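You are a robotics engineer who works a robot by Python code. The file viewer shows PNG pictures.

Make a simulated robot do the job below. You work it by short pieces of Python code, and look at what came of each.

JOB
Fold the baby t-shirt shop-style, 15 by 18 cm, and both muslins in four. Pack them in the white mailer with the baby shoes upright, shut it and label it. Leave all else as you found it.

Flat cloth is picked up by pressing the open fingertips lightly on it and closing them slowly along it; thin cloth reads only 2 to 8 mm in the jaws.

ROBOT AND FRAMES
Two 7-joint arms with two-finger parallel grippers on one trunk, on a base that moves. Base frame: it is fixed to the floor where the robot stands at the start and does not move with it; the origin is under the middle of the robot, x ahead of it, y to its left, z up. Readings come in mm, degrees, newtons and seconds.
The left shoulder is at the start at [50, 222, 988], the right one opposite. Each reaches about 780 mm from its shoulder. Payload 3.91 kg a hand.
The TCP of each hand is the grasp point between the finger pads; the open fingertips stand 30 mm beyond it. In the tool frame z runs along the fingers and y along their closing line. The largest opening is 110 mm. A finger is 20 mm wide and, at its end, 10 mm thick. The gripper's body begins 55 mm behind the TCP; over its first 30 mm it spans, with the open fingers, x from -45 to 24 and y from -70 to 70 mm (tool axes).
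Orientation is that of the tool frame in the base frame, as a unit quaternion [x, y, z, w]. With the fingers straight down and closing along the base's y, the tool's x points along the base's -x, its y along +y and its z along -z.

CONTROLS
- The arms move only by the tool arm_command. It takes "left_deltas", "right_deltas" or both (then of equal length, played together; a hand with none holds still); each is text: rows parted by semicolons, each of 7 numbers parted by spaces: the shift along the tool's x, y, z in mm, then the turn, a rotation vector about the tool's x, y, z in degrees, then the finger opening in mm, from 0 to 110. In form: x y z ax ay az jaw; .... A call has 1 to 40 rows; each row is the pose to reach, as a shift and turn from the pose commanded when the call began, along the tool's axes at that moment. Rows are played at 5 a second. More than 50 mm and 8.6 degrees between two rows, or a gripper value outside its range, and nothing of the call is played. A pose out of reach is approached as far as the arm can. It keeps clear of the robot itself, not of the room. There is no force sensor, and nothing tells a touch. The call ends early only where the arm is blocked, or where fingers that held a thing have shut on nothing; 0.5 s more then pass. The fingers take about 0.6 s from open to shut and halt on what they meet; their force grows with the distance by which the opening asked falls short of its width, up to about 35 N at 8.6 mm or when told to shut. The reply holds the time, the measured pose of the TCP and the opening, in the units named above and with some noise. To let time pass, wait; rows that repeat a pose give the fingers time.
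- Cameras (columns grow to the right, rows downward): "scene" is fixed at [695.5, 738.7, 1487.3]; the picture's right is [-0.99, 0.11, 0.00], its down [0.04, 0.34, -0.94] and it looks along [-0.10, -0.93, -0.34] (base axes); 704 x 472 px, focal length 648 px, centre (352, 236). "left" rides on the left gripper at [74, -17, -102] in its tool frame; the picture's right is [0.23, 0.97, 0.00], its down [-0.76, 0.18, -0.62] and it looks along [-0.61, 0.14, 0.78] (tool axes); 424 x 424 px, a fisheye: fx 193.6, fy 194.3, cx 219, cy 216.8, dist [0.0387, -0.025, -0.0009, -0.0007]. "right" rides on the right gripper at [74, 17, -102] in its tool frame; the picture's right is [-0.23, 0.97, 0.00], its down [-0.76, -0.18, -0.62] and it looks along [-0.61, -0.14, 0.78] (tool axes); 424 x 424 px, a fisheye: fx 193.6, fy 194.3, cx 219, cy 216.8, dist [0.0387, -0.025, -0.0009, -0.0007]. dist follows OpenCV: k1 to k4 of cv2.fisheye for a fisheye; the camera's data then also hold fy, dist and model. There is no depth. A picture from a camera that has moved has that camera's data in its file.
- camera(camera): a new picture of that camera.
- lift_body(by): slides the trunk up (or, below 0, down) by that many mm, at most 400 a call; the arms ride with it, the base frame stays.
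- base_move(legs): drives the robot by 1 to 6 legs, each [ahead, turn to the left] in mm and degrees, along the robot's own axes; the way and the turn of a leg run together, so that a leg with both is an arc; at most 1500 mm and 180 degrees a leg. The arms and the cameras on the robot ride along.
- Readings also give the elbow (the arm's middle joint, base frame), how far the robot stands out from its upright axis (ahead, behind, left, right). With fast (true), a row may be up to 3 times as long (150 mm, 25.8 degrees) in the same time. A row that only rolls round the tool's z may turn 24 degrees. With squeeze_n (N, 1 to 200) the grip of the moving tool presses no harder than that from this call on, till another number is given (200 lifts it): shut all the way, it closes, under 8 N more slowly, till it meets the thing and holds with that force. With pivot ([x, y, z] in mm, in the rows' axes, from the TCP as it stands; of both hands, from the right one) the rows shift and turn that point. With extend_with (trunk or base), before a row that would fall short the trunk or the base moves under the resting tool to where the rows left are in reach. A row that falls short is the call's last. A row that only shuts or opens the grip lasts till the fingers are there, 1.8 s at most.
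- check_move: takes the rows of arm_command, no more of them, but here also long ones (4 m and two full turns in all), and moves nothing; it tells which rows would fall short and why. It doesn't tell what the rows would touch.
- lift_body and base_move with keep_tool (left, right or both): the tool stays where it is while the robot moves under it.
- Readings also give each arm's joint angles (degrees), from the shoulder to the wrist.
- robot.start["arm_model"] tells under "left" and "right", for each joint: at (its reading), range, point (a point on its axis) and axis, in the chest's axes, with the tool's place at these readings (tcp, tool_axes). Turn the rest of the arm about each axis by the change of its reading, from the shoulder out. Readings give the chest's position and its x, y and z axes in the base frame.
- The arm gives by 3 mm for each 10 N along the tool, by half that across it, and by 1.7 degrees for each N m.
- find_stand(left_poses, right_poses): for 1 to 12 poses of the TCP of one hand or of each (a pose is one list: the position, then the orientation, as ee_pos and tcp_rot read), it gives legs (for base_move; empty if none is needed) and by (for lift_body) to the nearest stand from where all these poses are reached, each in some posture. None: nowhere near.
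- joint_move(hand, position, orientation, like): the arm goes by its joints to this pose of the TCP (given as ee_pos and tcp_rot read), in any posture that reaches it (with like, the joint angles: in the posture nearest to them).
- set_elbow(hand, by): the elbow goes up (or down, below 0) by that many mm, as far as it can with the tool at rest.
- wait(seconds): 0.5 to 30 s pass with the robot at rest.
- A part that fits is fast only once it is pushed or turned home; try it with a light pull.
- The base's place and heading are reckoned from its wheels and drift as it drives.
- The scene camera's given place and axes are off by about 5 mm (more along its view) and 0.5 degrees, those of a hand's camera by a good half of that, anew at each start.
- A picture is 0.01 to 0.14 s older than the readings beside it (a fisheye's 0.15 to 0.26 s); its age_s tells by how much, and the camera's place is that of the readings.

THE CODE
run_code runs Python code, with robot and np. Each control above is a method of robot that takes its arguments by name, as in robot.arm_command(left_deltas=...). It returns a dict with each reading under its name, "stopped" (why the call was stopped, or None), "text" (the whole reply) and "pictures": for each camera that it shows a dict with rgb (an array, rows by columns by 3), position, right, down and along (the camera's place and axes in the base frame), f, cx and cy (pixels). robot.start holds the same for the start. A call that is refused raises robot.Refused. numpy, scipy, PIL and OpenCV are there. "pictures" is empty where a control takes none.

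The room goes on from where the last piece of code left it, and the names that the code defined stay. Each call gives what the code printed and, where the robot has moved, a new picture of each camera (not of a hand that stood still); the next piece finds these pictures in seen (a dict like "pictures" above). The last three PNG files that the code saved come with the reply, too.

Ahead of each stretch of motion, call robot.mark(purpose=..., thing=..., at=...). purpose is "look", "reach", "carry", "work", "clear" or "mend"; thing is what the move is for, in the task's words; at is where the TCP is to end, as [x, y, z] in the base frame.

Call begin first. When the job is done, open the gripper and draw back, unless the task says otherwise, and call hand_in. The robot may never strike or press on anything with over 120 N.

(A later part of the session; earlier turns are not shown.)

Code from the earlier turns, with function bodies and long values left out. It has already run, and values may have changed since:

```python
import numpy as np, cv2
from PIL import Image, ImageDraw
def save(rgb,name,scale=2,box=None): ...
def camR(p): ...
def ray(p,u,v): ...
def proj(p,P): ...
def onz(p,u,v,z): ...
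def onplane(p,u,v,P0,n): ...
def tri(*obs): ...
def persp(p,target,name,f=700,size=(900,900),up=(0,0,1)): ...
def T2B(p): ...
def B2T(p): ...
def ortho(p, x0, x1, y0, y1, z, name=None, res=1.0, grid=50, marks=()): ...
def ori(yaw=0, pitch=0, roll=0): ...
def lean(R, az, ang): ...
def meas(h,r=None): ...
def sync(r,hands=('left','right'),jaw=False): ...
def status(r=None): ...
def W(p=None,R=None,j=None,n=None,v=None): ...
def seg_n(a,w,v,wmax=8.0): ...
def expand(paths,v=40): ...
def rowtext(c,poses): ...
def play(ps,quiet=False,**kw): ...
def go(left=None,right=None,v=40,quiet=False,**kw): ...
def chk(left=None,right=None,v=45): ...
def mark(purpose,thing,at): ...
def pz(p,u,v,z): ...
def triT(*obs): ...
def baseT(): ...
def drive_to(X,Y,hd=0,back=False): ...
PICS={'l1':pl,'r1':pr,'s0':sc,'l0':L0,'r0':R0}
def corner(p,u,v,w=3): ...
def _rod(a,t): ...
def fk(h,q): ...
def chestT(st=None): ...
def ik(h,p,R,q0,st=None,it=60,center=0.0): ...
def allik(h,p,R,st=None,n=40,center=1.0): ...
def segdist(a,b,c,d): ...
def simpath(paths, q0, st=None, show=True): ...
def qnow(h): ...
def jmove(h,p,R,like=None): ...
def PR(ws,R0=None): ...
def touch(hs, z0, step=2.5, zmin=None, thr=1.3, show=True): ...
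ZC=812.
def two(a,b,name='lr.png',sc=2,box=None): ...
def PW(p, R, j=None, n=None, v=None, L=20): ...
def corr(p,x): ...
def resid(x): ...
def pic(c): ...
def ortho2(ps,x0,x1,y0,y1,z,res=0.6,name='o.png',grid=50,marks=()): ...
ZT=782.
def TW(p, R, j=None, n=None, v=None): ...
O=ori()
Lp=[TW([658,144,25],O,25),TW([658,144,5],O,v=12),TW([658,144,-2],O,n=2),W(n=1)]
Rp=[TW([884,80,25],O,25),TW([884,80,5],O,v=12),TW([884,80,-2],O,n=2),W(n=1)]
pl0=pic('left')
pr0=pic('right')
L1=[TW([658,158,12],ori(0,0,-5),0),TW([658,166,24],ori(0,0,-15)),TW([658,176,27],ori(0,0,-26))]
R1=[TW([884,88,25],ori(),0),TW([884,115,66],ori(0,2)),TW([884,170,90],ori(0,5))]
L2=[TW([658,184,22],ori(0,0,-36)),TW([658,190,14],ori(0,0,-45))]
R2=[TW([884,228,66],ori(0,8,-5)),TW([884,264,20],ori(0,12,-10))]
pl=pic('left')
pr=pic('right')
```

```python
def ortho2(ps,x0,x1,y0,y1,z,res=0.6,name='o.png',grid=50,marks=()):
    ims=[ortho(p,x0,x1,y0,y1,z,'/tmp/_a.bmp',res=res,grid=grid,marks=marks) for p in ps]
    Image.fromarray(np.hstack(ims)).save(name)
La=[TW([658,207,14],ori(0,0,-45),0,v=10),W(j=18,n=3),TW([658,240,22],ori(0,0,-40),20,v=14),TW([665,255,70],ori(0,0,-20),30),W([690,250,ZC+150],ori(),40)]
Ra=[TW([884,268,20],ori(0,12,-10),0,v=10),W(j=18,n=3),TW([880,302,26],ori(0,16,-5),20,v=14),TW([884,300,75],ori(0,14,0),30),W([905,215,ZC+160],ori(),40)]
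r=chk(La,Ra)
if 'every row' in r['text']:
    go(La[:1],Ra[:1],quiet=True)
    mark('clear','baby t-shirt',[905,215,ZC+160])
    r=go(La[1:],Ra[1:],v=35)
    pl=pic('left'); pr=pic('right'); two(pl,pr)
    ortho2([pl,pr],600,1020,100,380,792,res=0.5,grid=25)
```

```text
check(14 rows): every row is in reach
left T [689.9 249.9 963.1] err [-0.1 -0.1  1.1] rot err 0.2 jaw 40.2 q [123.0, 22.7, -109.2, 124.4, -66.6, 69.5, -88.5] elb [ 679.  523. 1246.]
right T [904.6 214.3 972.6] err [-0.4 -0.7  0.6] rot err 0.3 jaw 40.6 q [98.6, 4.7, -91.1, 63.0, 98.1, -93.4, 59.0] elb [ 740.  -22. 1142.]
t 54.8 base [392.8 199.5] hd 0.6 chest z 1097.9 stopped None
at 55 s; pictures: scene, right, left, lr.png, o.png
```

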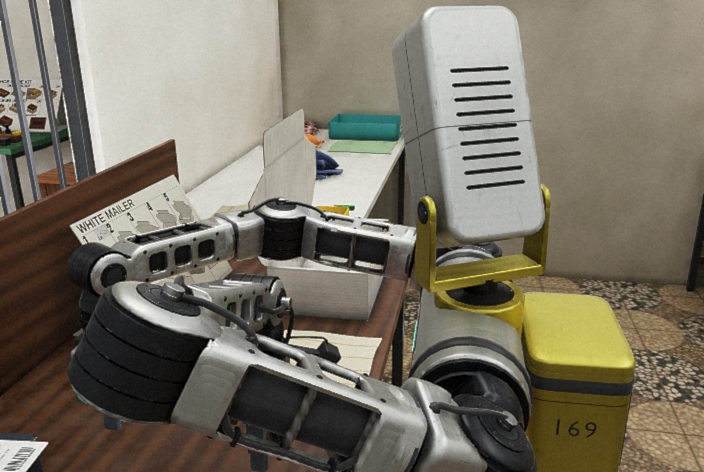

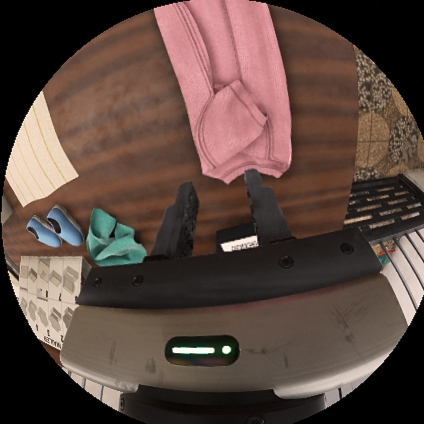

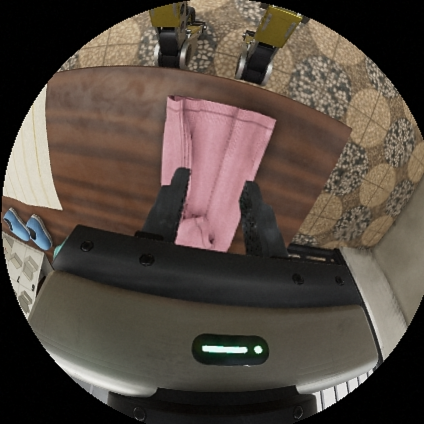

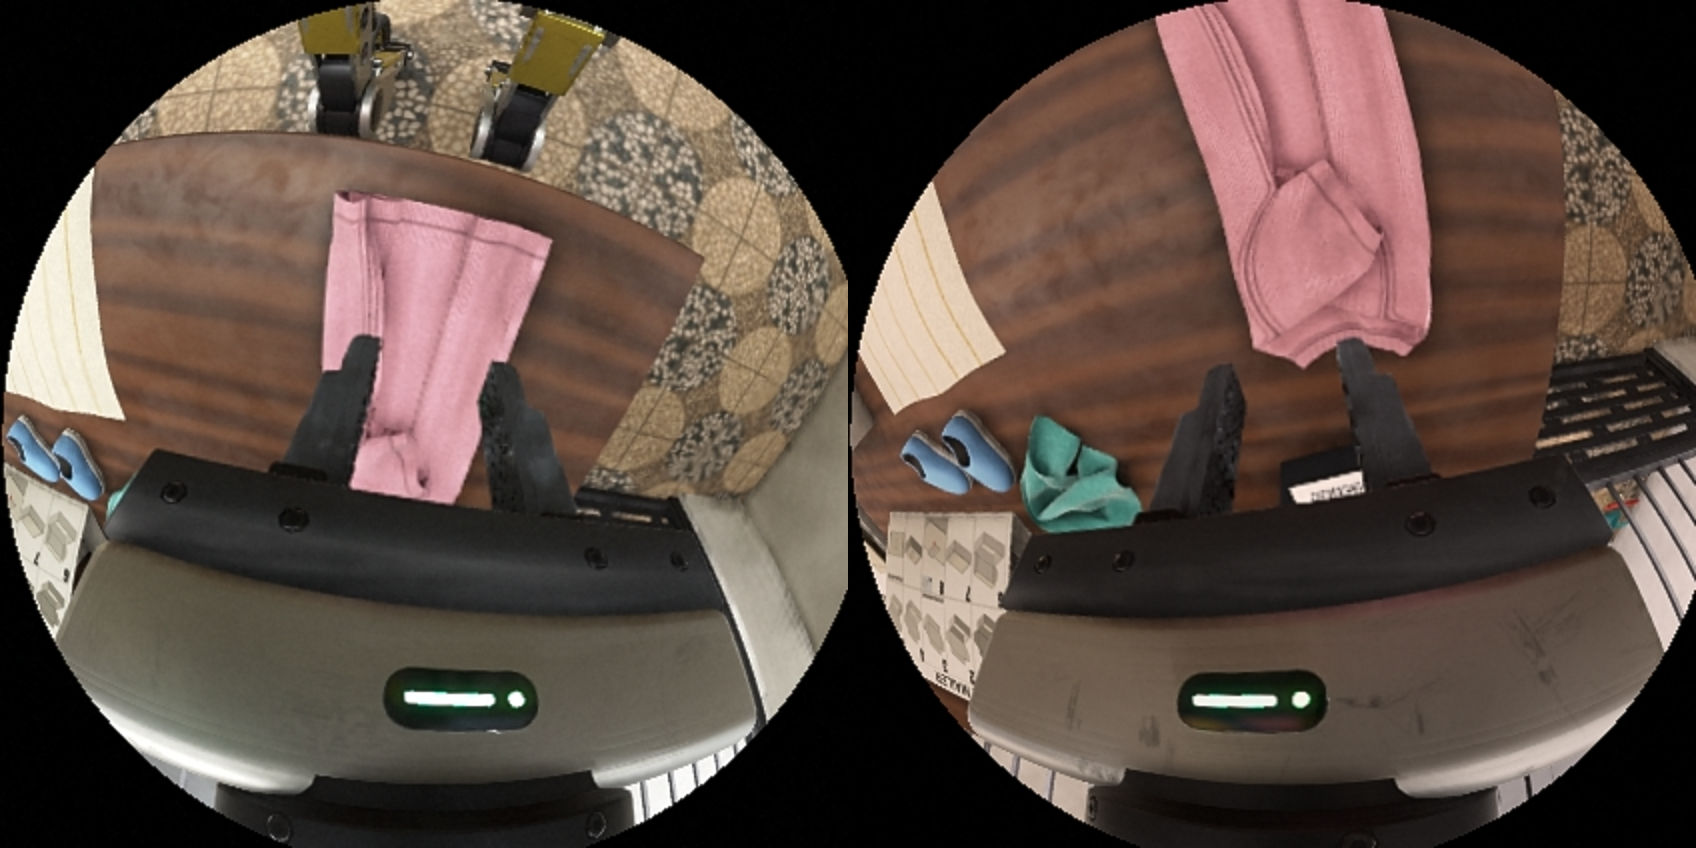

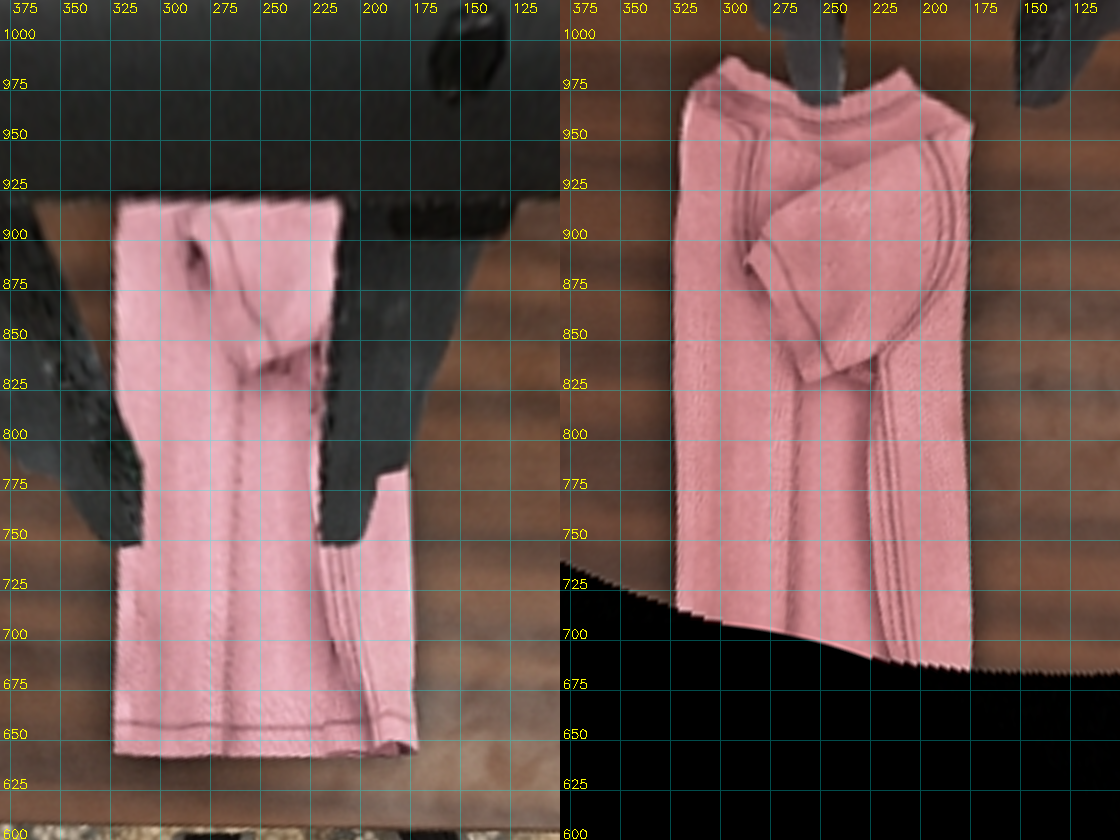

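```python
PICS['l7']=pl; PICS['r7']=pr
persp(pl,T2B([690,240,790]),'a.png',f=1100,size=(900,800),up=tuple(T2B([1,0,0])))
OL=lean(ori(-90),-90,8); OR=lean(ori(90),90,8)
Lp=[TW([674,300,60],OL),TW([674,300,0],OL),TW([730,300,85],OL),TW([820,300,115],OL),TW([908,300,24],OL),TW([955,300,30],OL)]
Rp=[TW([674,196,60],OR),TW([674,196,0],OR),TW([730,196,85],OR),TW([820,196,115],OR),TW([908,196,24],OR),TW([955,196,30],OR)]
qL,e,_=ik('left',TW([674,320,110],OL)['p'],OL,[100,30,-100,130,80,-80,5],center=1); print(qL,e)
simpath({'left':PR(Lp),'right':PR(Rp)},{'left':qL,'right':qnow('right')})
qa=np.array(qnow('left')); c,Rc=chestT()
for t in np.linspace(0,1,9):
    tt,Rq,pts,_=fk('left',qa+(qL-qa)*t); print((Rc@tt+c).round(0),(Rc@pts[5]+c).round(0),(Rc@Rq)[:,2].round(2))
```

```text
[ 97.1  48.9 -94.3 138.1  94.5 -79.4  -1.8] 1.604801094028906
0  l e1 q[86, 44, -96, 136, 82, -78, 2] el[666, 618, 1081] r e0 q[89, 23, -97, 127, 82, -77, 15] el[727, -117, 1088] d132
1  l e0 q[72, 44, -95, 133, 69, -78, 0] el[655, 618, 1026] r e0 q[77, 23, -99, 124, 70, -78, 13] el[719, -118, 1029] d132
2  l e0 q[91, 43, -94, 125, 90, -79, -8] el[671, 613, 1101] r e0 q[92, 24, -95, 117, 90, -78, 3] el[725, -122, 1107] d132
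3  l e0 q[96, 37, -94, 104, 98, -81, -23] el[688, 588, 1123] r e0 q[96, 22, -94, 97, 97, -80, -15] el[729, -108, 1125] d132
4  l e0 q[81, 26, -90, 77, 88, -78, -40] el[712, 540, 1055] r e0 q[81, 13, -90, 69, 87, -78, -33] el[737, -65, 1052] d132
5  l e0 q[82, 19, -89, 60, 90, -80, -50] el[725, 503, 1057] r e0 q[81, 5, -88, 50, 88, -80, -45] el[740, -26, 1054] d132
[690. 250. 963.] [ 690.  250. 1153.] [-0. -0. -1.]
[629. 192. 983.] [ 690.  262. 1149.] [-0.3 -0.4 -0.9]
[ 610.  141. 1034.] [ 689.  275. 1144.] [-0.4 -0.7 -0.6]
[ 639.  112. 1082.] [ 689.  287. 1139.] [-0.3 -0.9 -0.3]
[ 697.  113. 1099.] [ 687.  300. 1133.] [ 0.1 -1.  -0.2]
[ 751.  143. 1073.] [ 685.  312. 1128.] [ 0.3 -0.9 -0.3]
[ 770.  194. 1015.] [ 683.  325. 1122.] [ 0.5 -0.7 -0.6]
[742. 257. 955.] [ 680.  338. 1116.] [ 0.3 -0.4 -0.8]
[675. 324. 922.] [ 676.  350. 1110.] [-0.  -0.1 -1. ]
at 55 s; pictures: a.png
```

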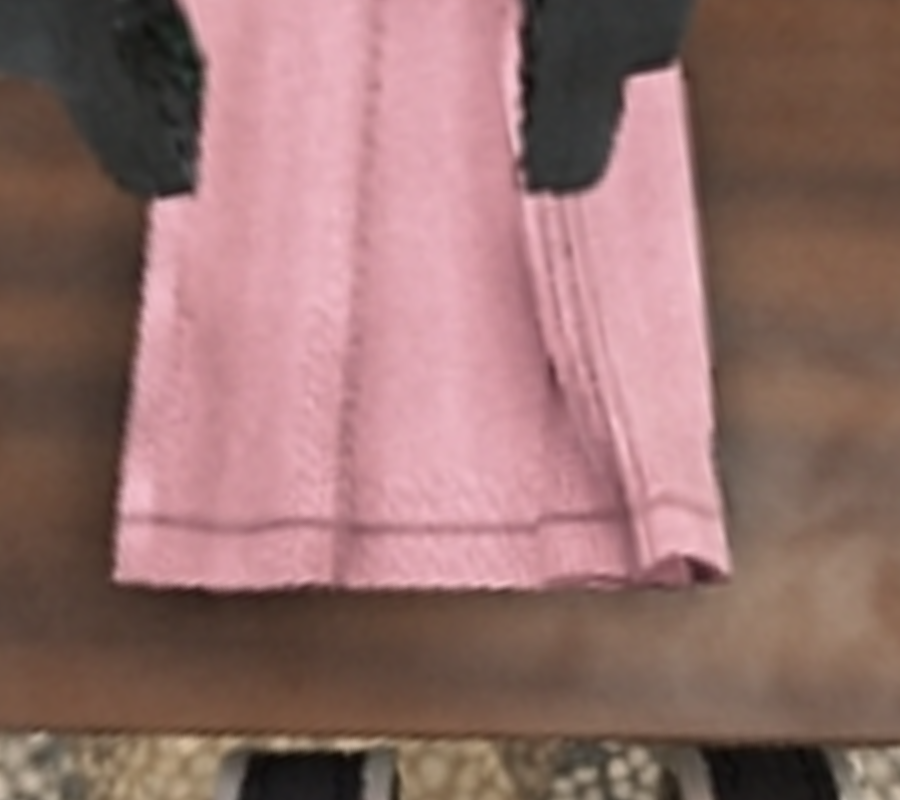

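```python
mark('reach','baby t-shirt',[674,300,812])
jmove('left',TW([674,320,110],OL)['p'],OL,like=qL)
r=go([TW([674,302,22],OL,40)],[TW([674,195,22],OR,40)],v=30)
pl=pic('left'); pr=pic('right'); two(pl,pr)
ortho2([pl,pr],590,850,130,360,790,res=0.4,grid=25)
```

```text
left T [674.1 324.1 921.6] err [ 0.1 -0.1 -0.1] rot err 0.3 jaw 40.2 q [93.7, 49.3, -91.8, 138.4, 92.9, -80.8, -1.6] elb [ 647.  638. 1115.]
right T [904.7 214.6 971.6] err [-0.3 -0.4 -0.4] rot err 0.2 jaw 40.6 q [98.2, 4.7, -91.4, 63.2, 97.8, -93.0, 59.2] elb [ 741.  -22. 1144.]
t 59.0 base [392.8 199.5] hd 0.6 chest z 1101.7 stopped None
left T [673.7 306.5 834.2] err [-0.3  0.3  0.5] rot err 0.3 jaw 40.2 q [83.6, 43.9, -101.7, 134.9, 75.1, -73.8, 1.8] elb [ 665.  618. 1068.]
right T [673.4 190.6 834. ] err [-0.6 -0.2  0.3] rot err 0.2 jaw 39.7 q [85.6, 22.9, -102.4, 125.6, 76.3, -73.2, 15.0] elb [ 727. -115. 1071.]
t 62.2 base [392.8 199.5] hd 0.6 chest z 1097.1 stopped None
at 62 s; pictures: scene, right, left, lr.png, o.png
```

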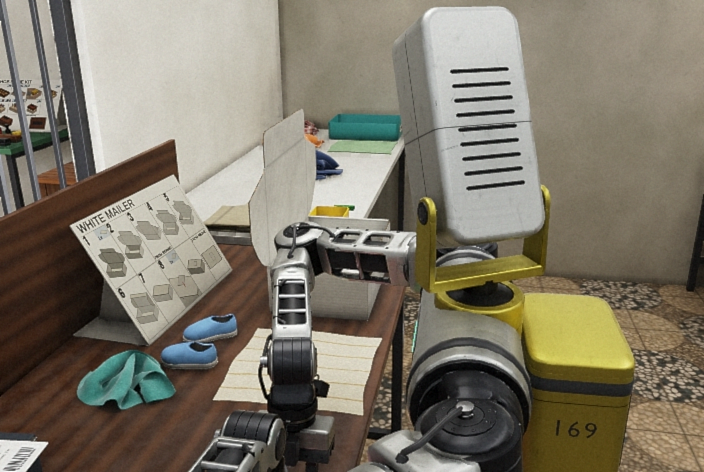

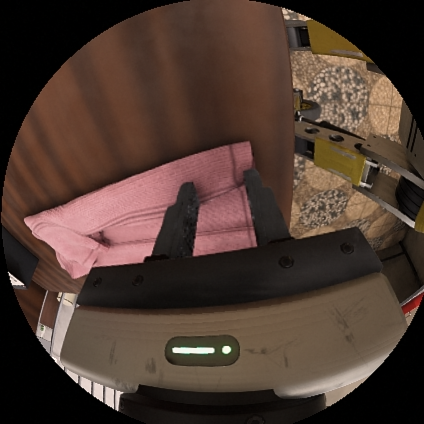

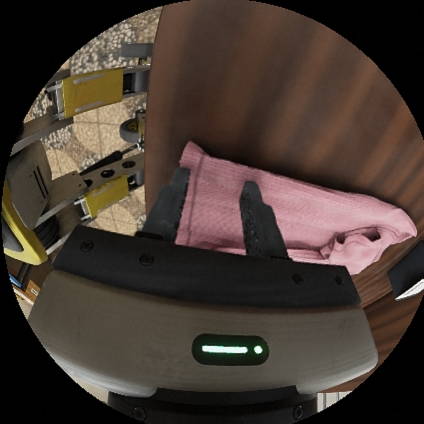

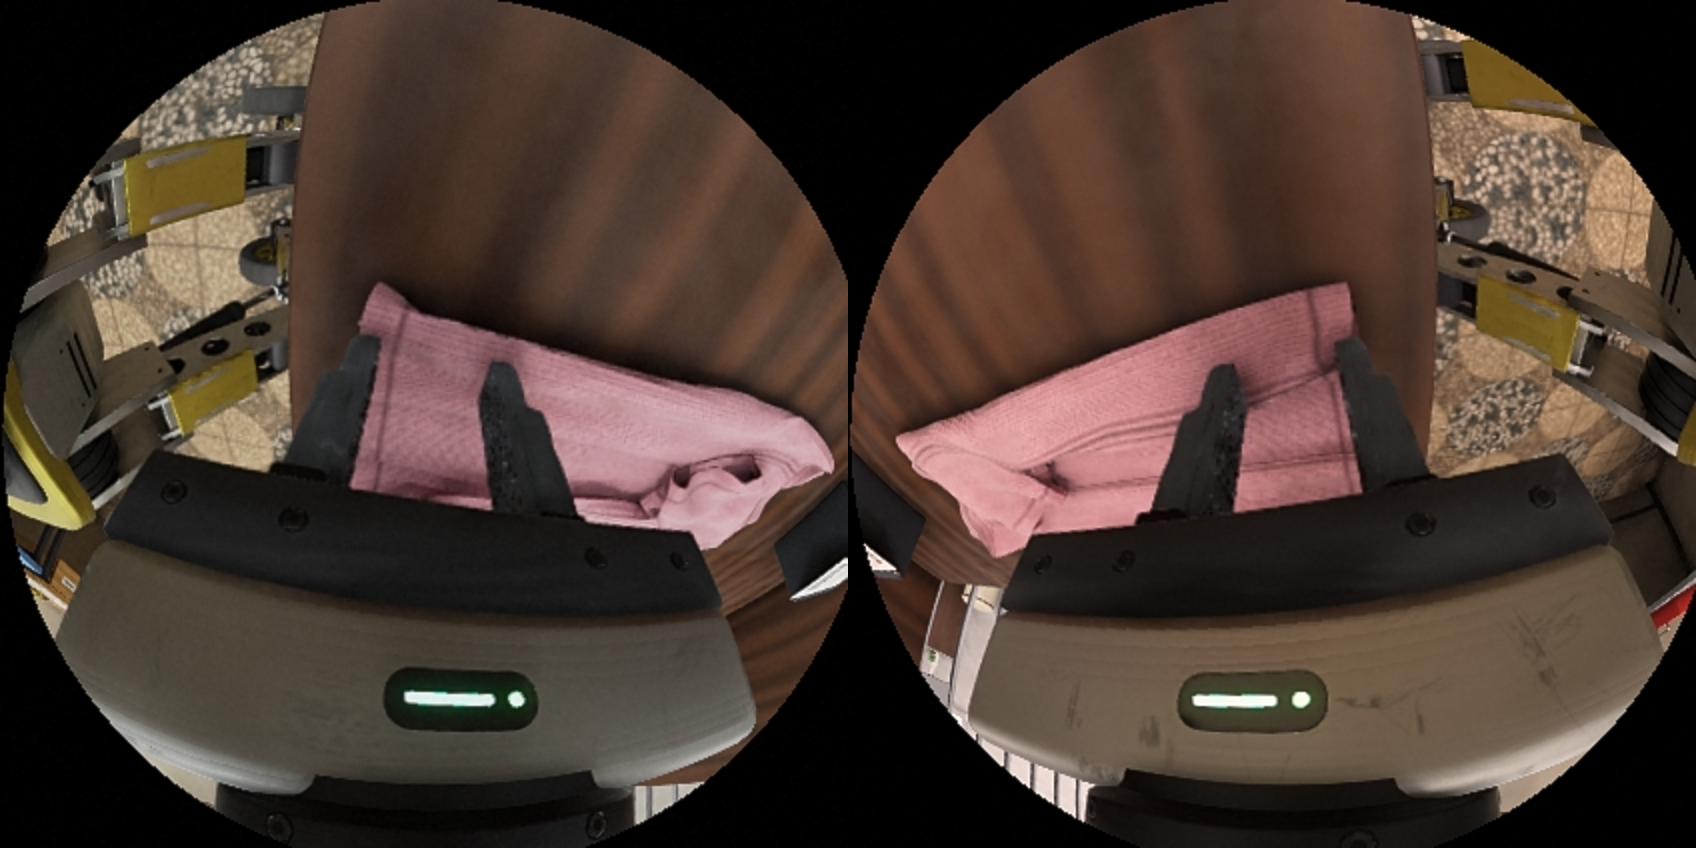

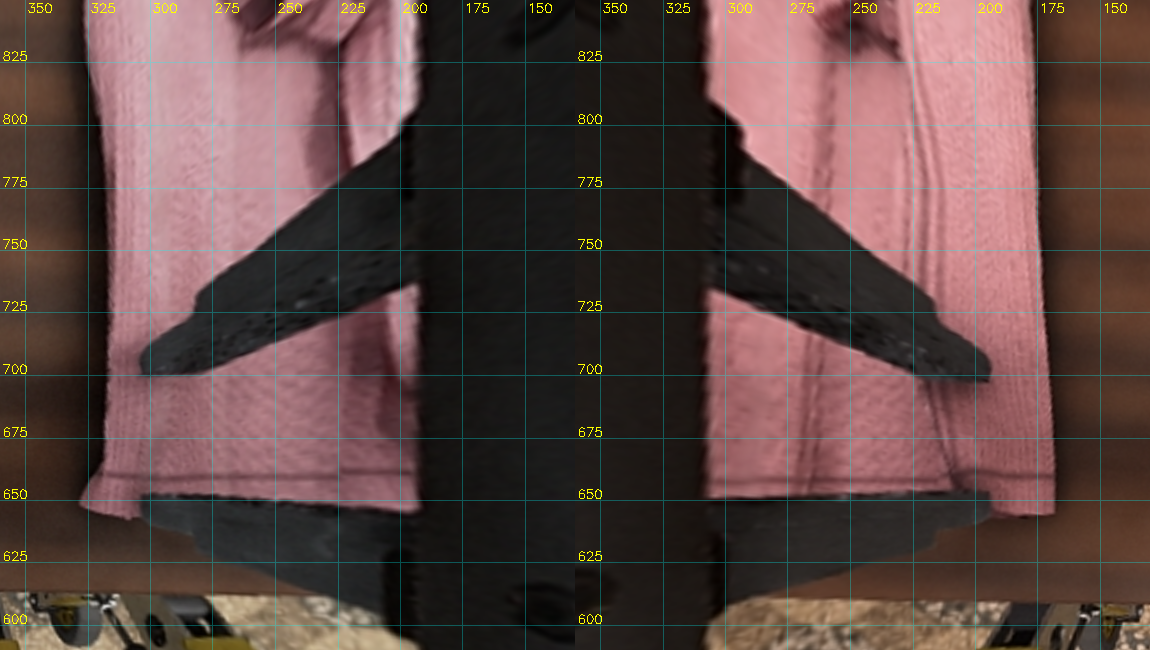

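```python
r=go([TW([676,301,8],OL,40,v=10),TW([676,301,0.5],OL,n=2),W(n=1)],[TW([676,195,8],OR,40,v=10),TW([676,195,0.5],OR,n=2),W(n=1)])
mark('work','baby t-shirt',[694,301,813])
r=go([TW([693,301,0.5],OL,0,n=8),W(n=2)],[TW([693,195,0.5],OR,0,n=8),W(n=2)])
pl=pic('left'); pr=pic('right'); two(pl,pr,sc=3,box=(90,80,350,280))
```

```text
left T [676.2 304.7 815.2] err [ 0.2 -0.5  3. ] rot err 0.3 jaw 40.2 q [81.0, 43.1, -103.3, 132.9, 71.6, -72.3, 1.3] elb [ 666.  615. 1057.]
right T [676.  191.1 814.5] err [-0.   0.2  2.3] rot err 0.2 jaw 39.8 q [83.3, 22.6, -104.3, 123.8, 73.2, -71.7, 14.3] elb [ 725. -115. 1059.]
t 63.2 base [392.8 199.5] hd 0.6 chest z 1097.4 stopped None
left T [692.  304.7 815.4] err [-1.  -0.5  3.2] rot err 0.3 jaw 7.4 q [81.4, 42.8, -102.5, 129.8, 73.6, -72.0, -1.8] elb [ 667.  614. 1058.]
right T [691.9 190.8 814.9] err [-1.1 -0.1  2.7] rot err 0.5 jaw 7.7 q [83.5, 23.3, -103.7, 121.2, 74.7, -71.1, 10.6] elb [ 724. -118. 1061.]
t 65.3 base [392.8 199.5] hd 0.6 chest z 1097.1 stopped None
at 65 s; pictures: scene, right, left, lr.png
```

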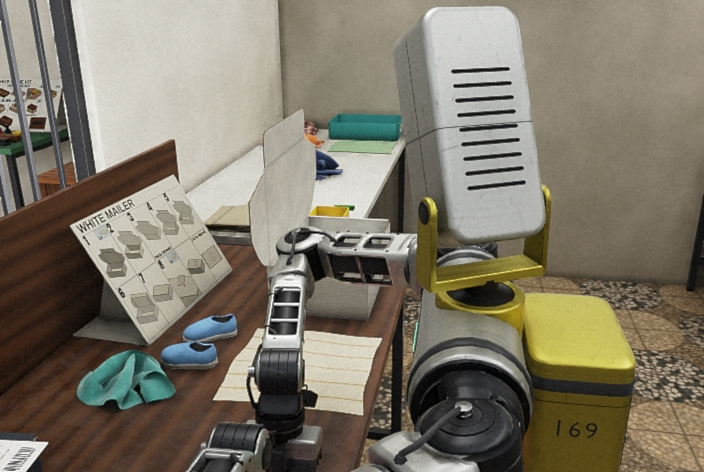

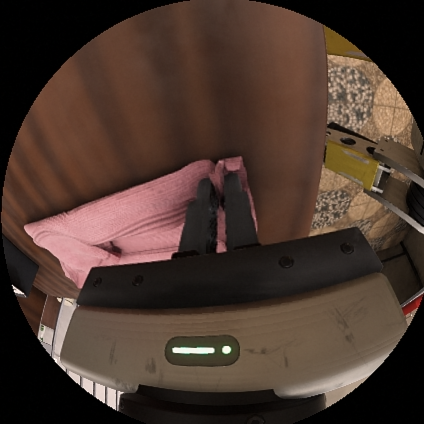

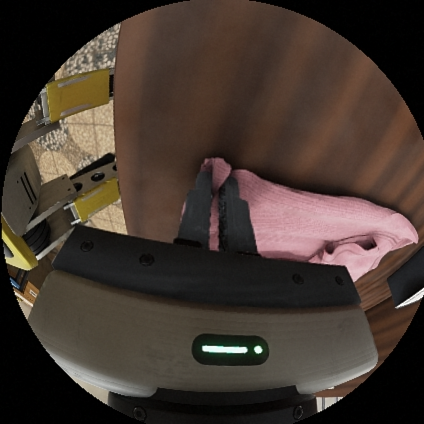

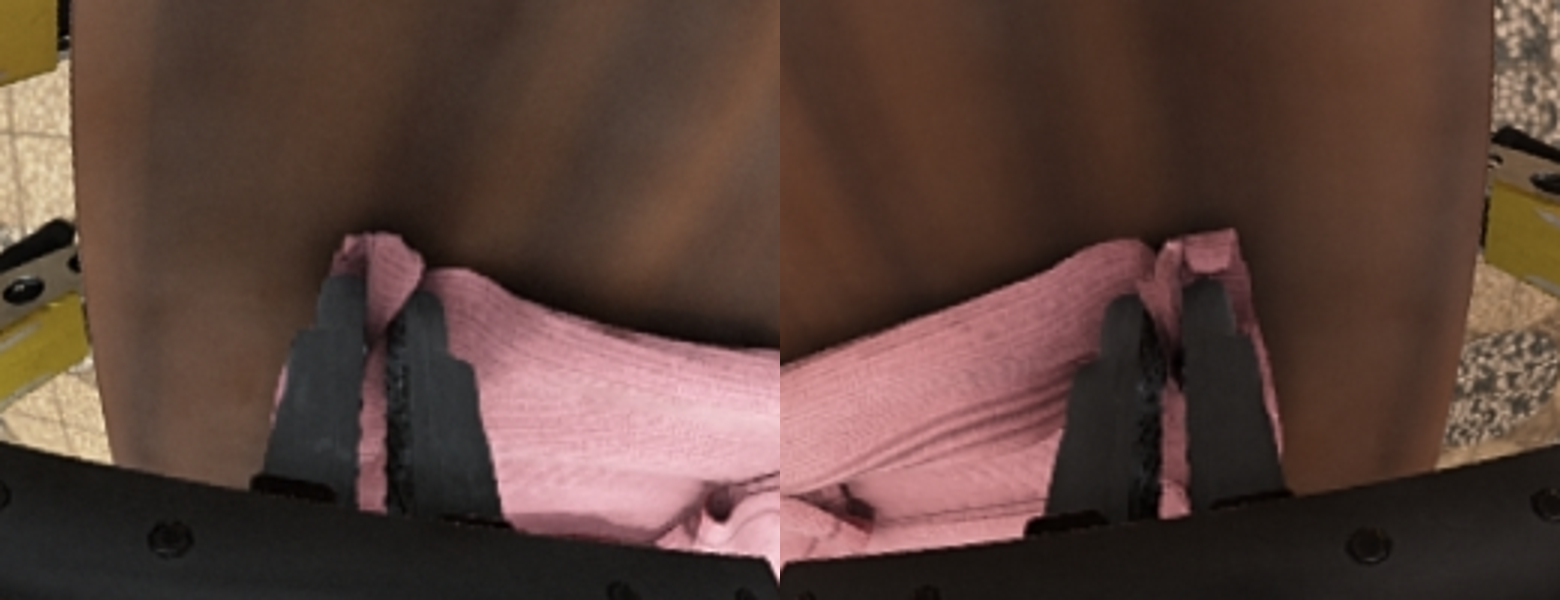

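```python
arc=[(819-r_*np.cos(np.radians(t)),r_*np.sin(np.radians(t))) for t,r_ in [(10,124),(25,120),(50,114),(75,108),(100,103),(125,98),(148,94),(161,92)]]
Lp=[TW([x,301,z],OL) for x,z in arc]; Rp=[TW([x,195,z],OR) for x,z in arc]
r=chk(Lp,Rp)
mark('work','baby t-shirt',[906,301,842])
r=go(Lp,Rp,v=22)
pl=pic('left'); pr=pic('right'); two(pl,pr)
ortho2([pl,pr],750,1030,130,360,795,res=0.4,grid=25)
```

```text
check(11 rows): every row is in reach
left T [906.  305.  841.4] err [ 0.  -0.2 -0.3] rot err 0.3 jaw 7.4 q [85.4, 26.5, -95.7, 78.1, 92.8, -75.5, -39.9] elb [ 713.  542. 1073.]
right T [906.2 190.4 841.7] err [ 0.2 -0.4  0. ] rot err 0.3 jaw 7.7 q [84.9, 13.6, -95.1, 70.6, 91.9, -75.5, -33.1] elb [ 739.  -68. 1069.]
t 69.2 base [392.8 199.5] hd 0.6 chest z 1096.7 stopped None
at 69 s; pictures: scene, right, left, lr.png, o.png
```

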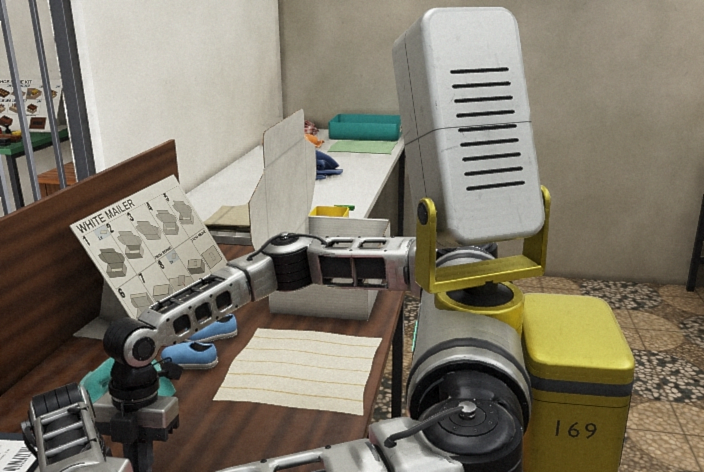

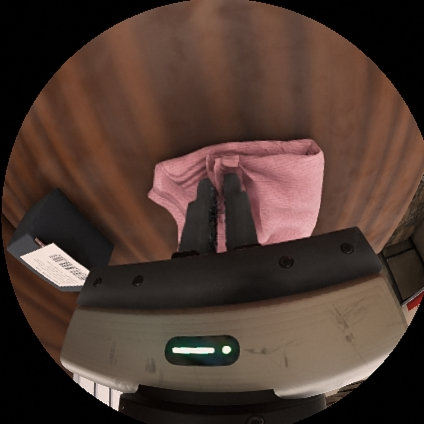

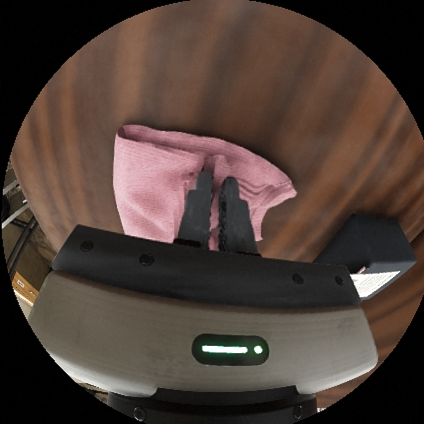

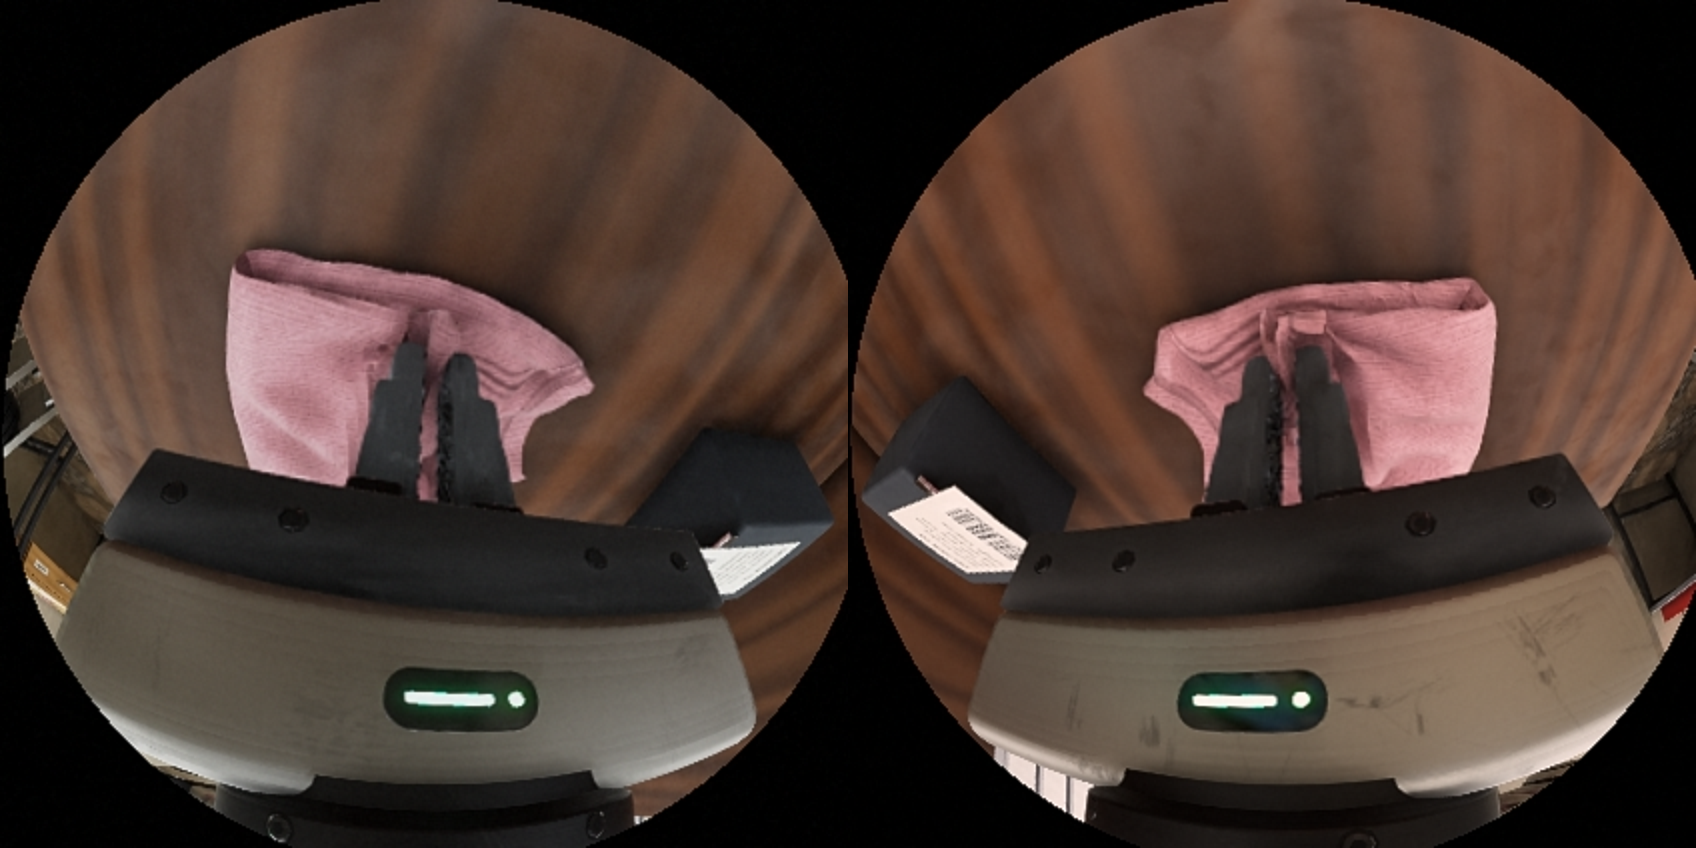

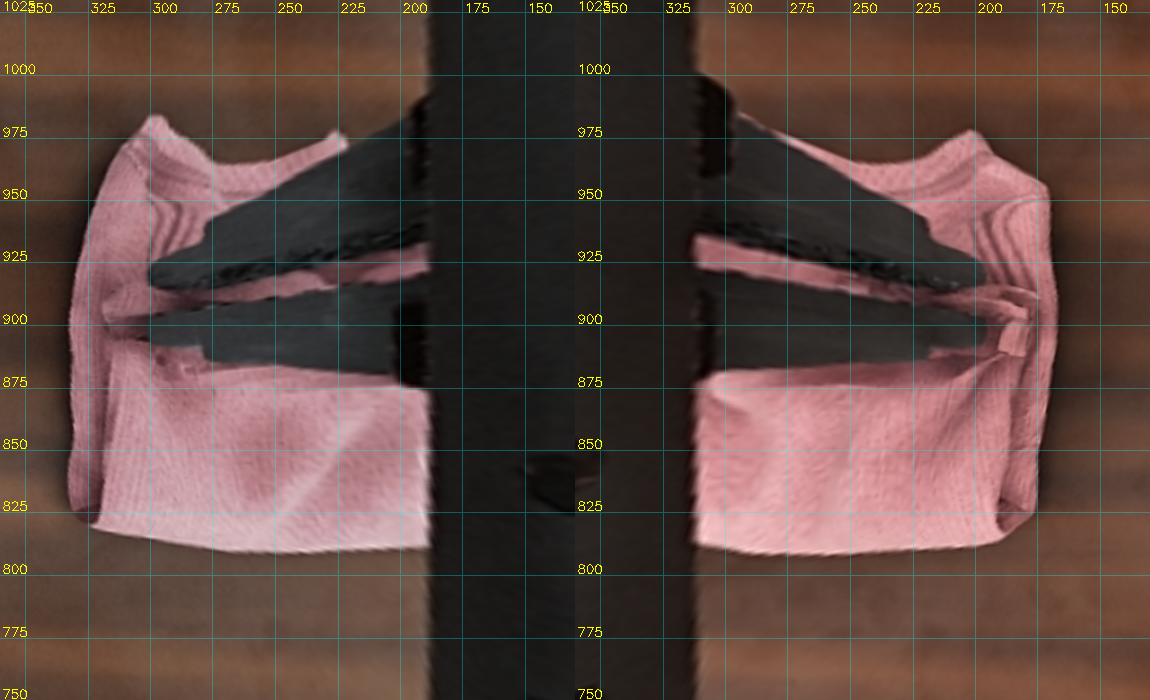

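```python
mark('clear','baby t-shirt',[880,320,960])
def rel(y,O,yend,zend,Oend): return [TW([902,y,24],O,0),W(j=28,n=3),TW([915,y,32],O,28,v=12),TW([962,y,36],O,28,v=14),TW([955,y,70],O,30),TW([870,yend,zend],Oend,40)]
Lp=rel(301,OL,330,170,lean(ori(-60),-90,0)); Rp=rel(195,OR,90,170,ori(45))
r=chk(Lp,Rp)
if 'every row' in r['text']:
    r=go(Lp,Rp,v=35)
    pl=pic('left'); pr=pic('right'); two(pl,pr)
    ortho2([pl,pr],750,1030,130,360,797,res=0.4,grid=25)
```

```text
check(17 rows): every row is in reach
left T [870.3 330.2 982.6] err [0.3 0.2 0.6] rot err 0.4 jaw 39.7 q [101.7, 30.9, -92.4, 89.1, 99.7, -93.9, -2.0] elb [ 699.  562. 1150.]
right T [869.6  89.6 981.9] err [-0.4 -0.4 -0.1] rot err 0.3 jaw 38.7 q [102.6, 30.0, -93.6, 89.6, 100.6, -92.6, 15.2] elb [ 708. -150. 1154.]
t 73.0 base [392.8 199.5] hd 0.6 chest z 1097.1 stopped None
at 73 s; pictures: scene, right, left, lr.png, o.png
```

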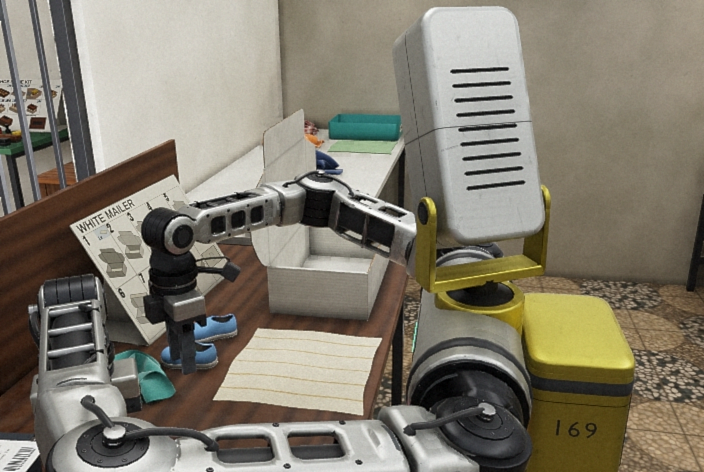

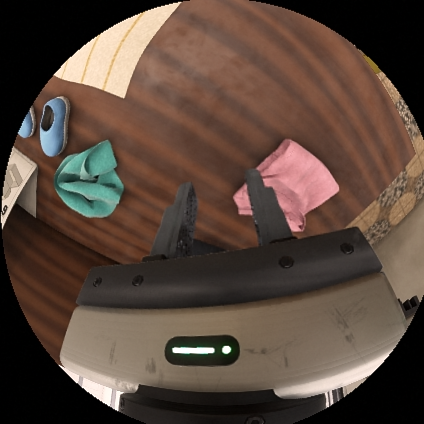

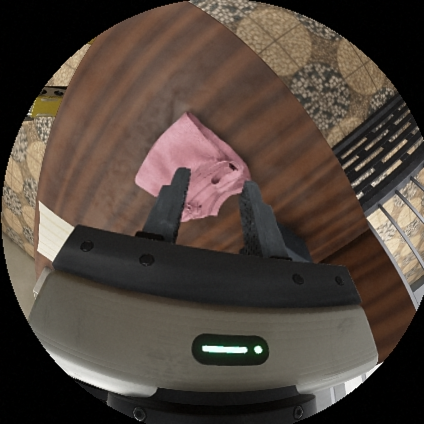

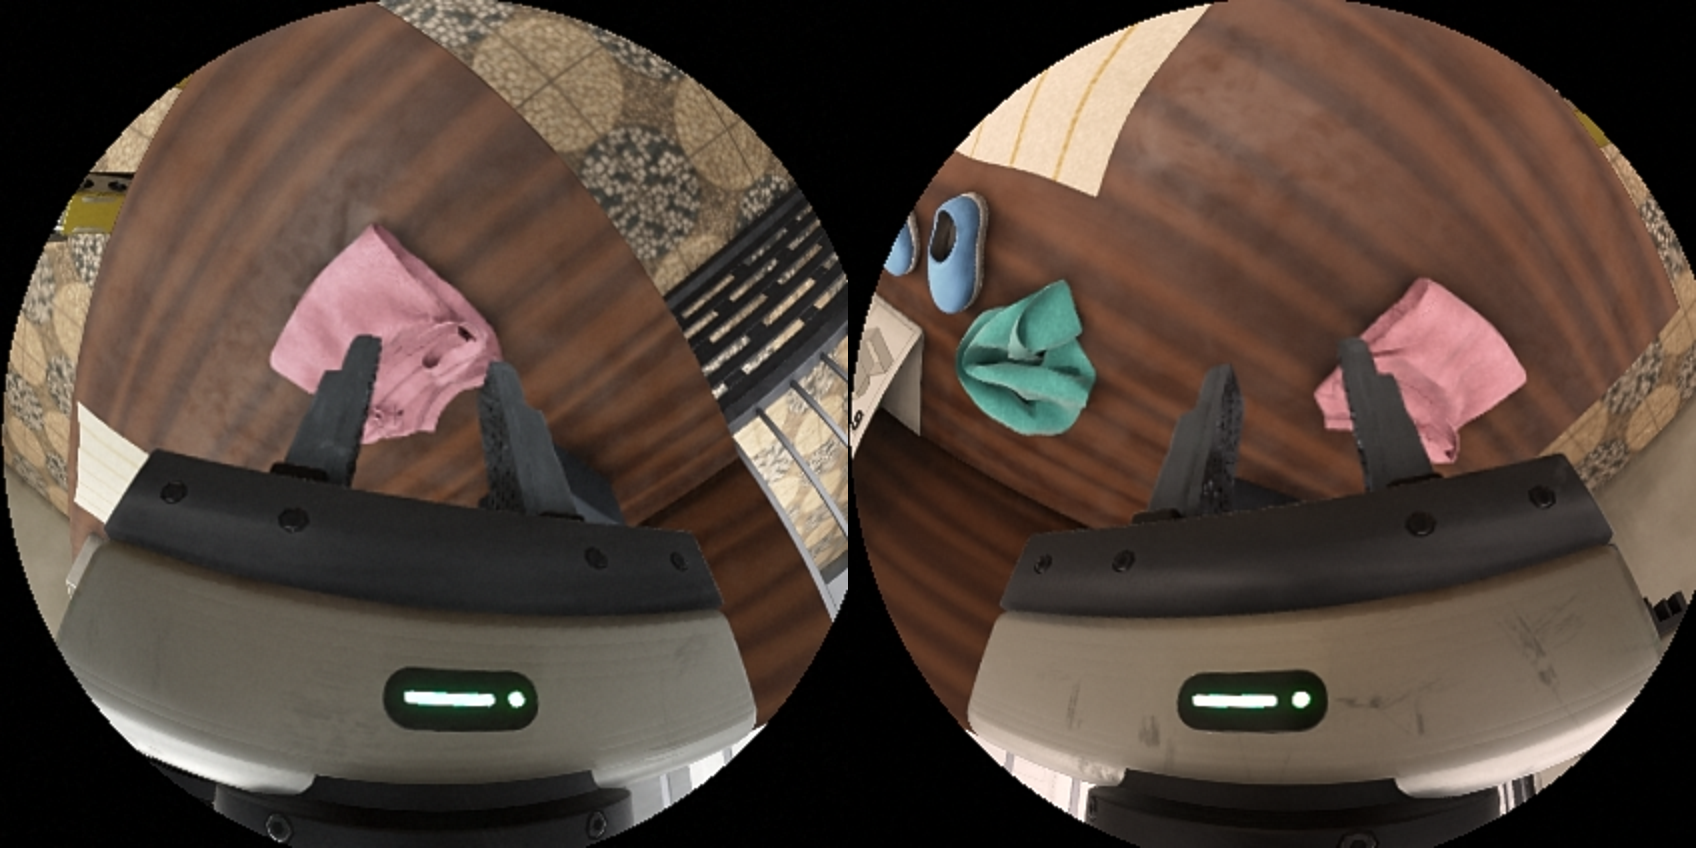

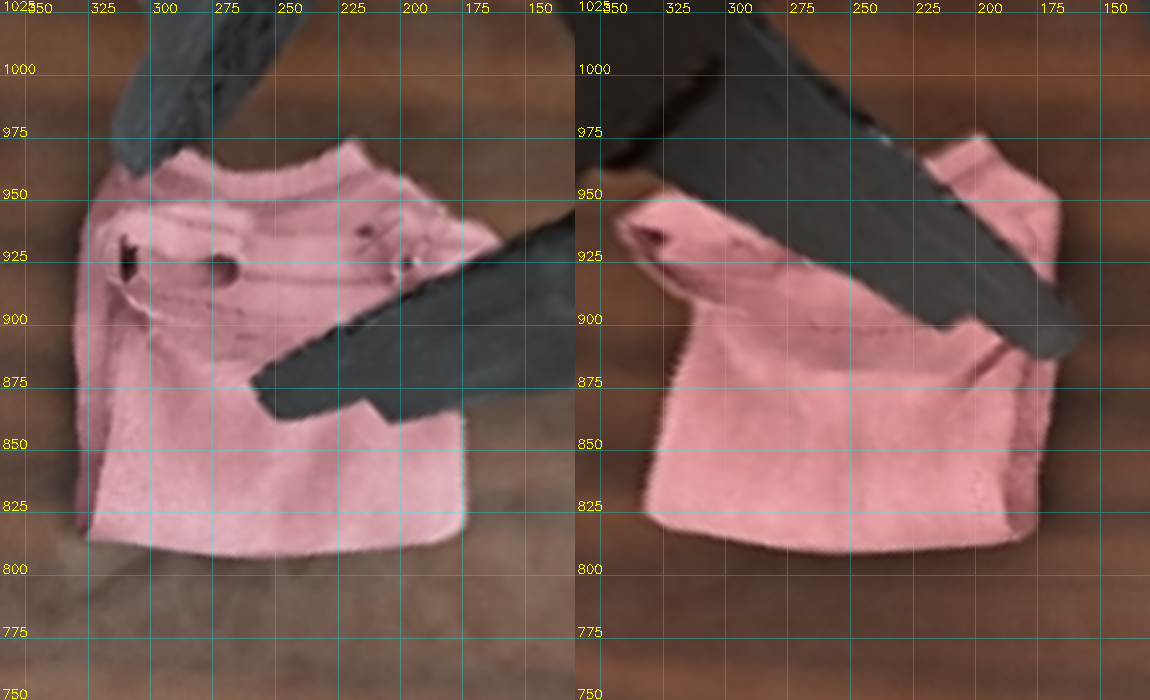

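```python
PICS['l8']=pl; PICS['r8']=pr
va=persp(pl,T2B([900,250,795]),None,f=1100,size=(800,800),up=tuple(T2B([1,0,0]))); vb=persp(pr,T2B([900,250,795]),None,f=1100,size=(800,800),up=tuple(T2B([1,0,0])))
Image.fromarray(np.hstack([va['rgb'],vb['rgb']])).save('a.png')
print(triT((pl,232.5,165.5),(pr,302,227.5)))
```

```text
(array([922. , 315.1, 816.3]), [3.9, 3.9])
at 73 s; pictures: a.png
```

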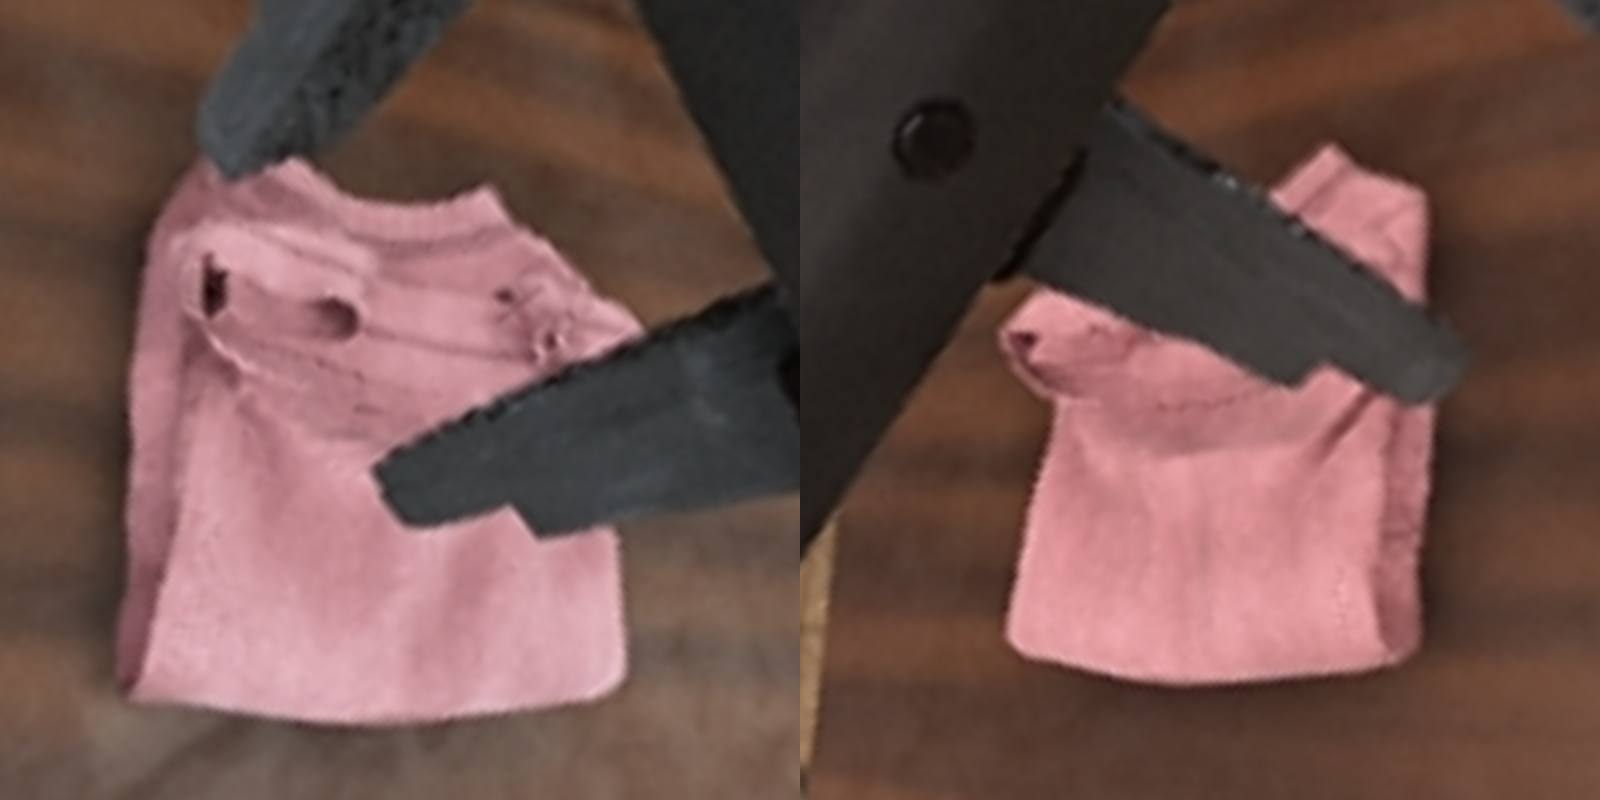

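```python
mark('work','baby t-shirt',[912,298,822])
def iron(y,O): return [TW([872,y,45],O,4),TW([872,y,11],O,4,v=14),TW([908,y,9],O,76,n=8),W(n=1)]
r=go(iron(298,OL),iron(198,OR),v=35)
pl=pic('left'); pr=pic('right'); two(pl,pr,'a.png')
mark('clear','baby t-shirt',[860,330,960])
r=go([TW([912,298,50],OL,76,v=20),TW([880,300,190],ori(-20),76)],[TW([912,198,50],OR,76,v=20),TW([860,40,190],ori(60),40)],v=40)
pl=pic('left'); pr=pic('right')
ortho2([pl,pr],750,1030,130,360,795,res=0.4,grid=25)
```

```text
left T [907.3 301.8 821.1] err [-0.7 -0.3  0.4] rot err 0.3 jaw 76.3 q [82.8, 25.4, -95.7, 76.3, 91.2, -73.7, -40.5] elb [ 714.  536. 1061.]
right T [907.6 193.8 821.5] err [-0.4 -0.1  0.8] rot err 0.4 jaw 75.5 q [82.5, 12.2, -95.5, 68.0, 90.6, -74.1, -34.1] elb [ 738.  -61. 1057.]
t 76.8 base [392.8 199.5] hd 0.6 chest z 1097.9 stopped None
left T [ 879.8  299.5 1001.9] err [-0.2 -0.5 -0.1] rot err 0.2 jaw 76.3 q [104.0, 24.5, -92.7, 82.7, 102.2, -94.7, 37.9] elb [ 710.  532. 1164.]
right T [ 859.9   39.5 1002.4] err [-0.1 -0.5  0.4] rot err 0.1 jaw 40.0 q [104.3, 38.5, -92.0, 93.8, 101.7, -96.0, -3.6] elb [ 685. -188. 1158.]
t 79.9 base [392.8 199.5] hd 0.6 chest z 1097.7 stopped None
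at 80 s; pictures: scene, right, left, a.png, o.png
```

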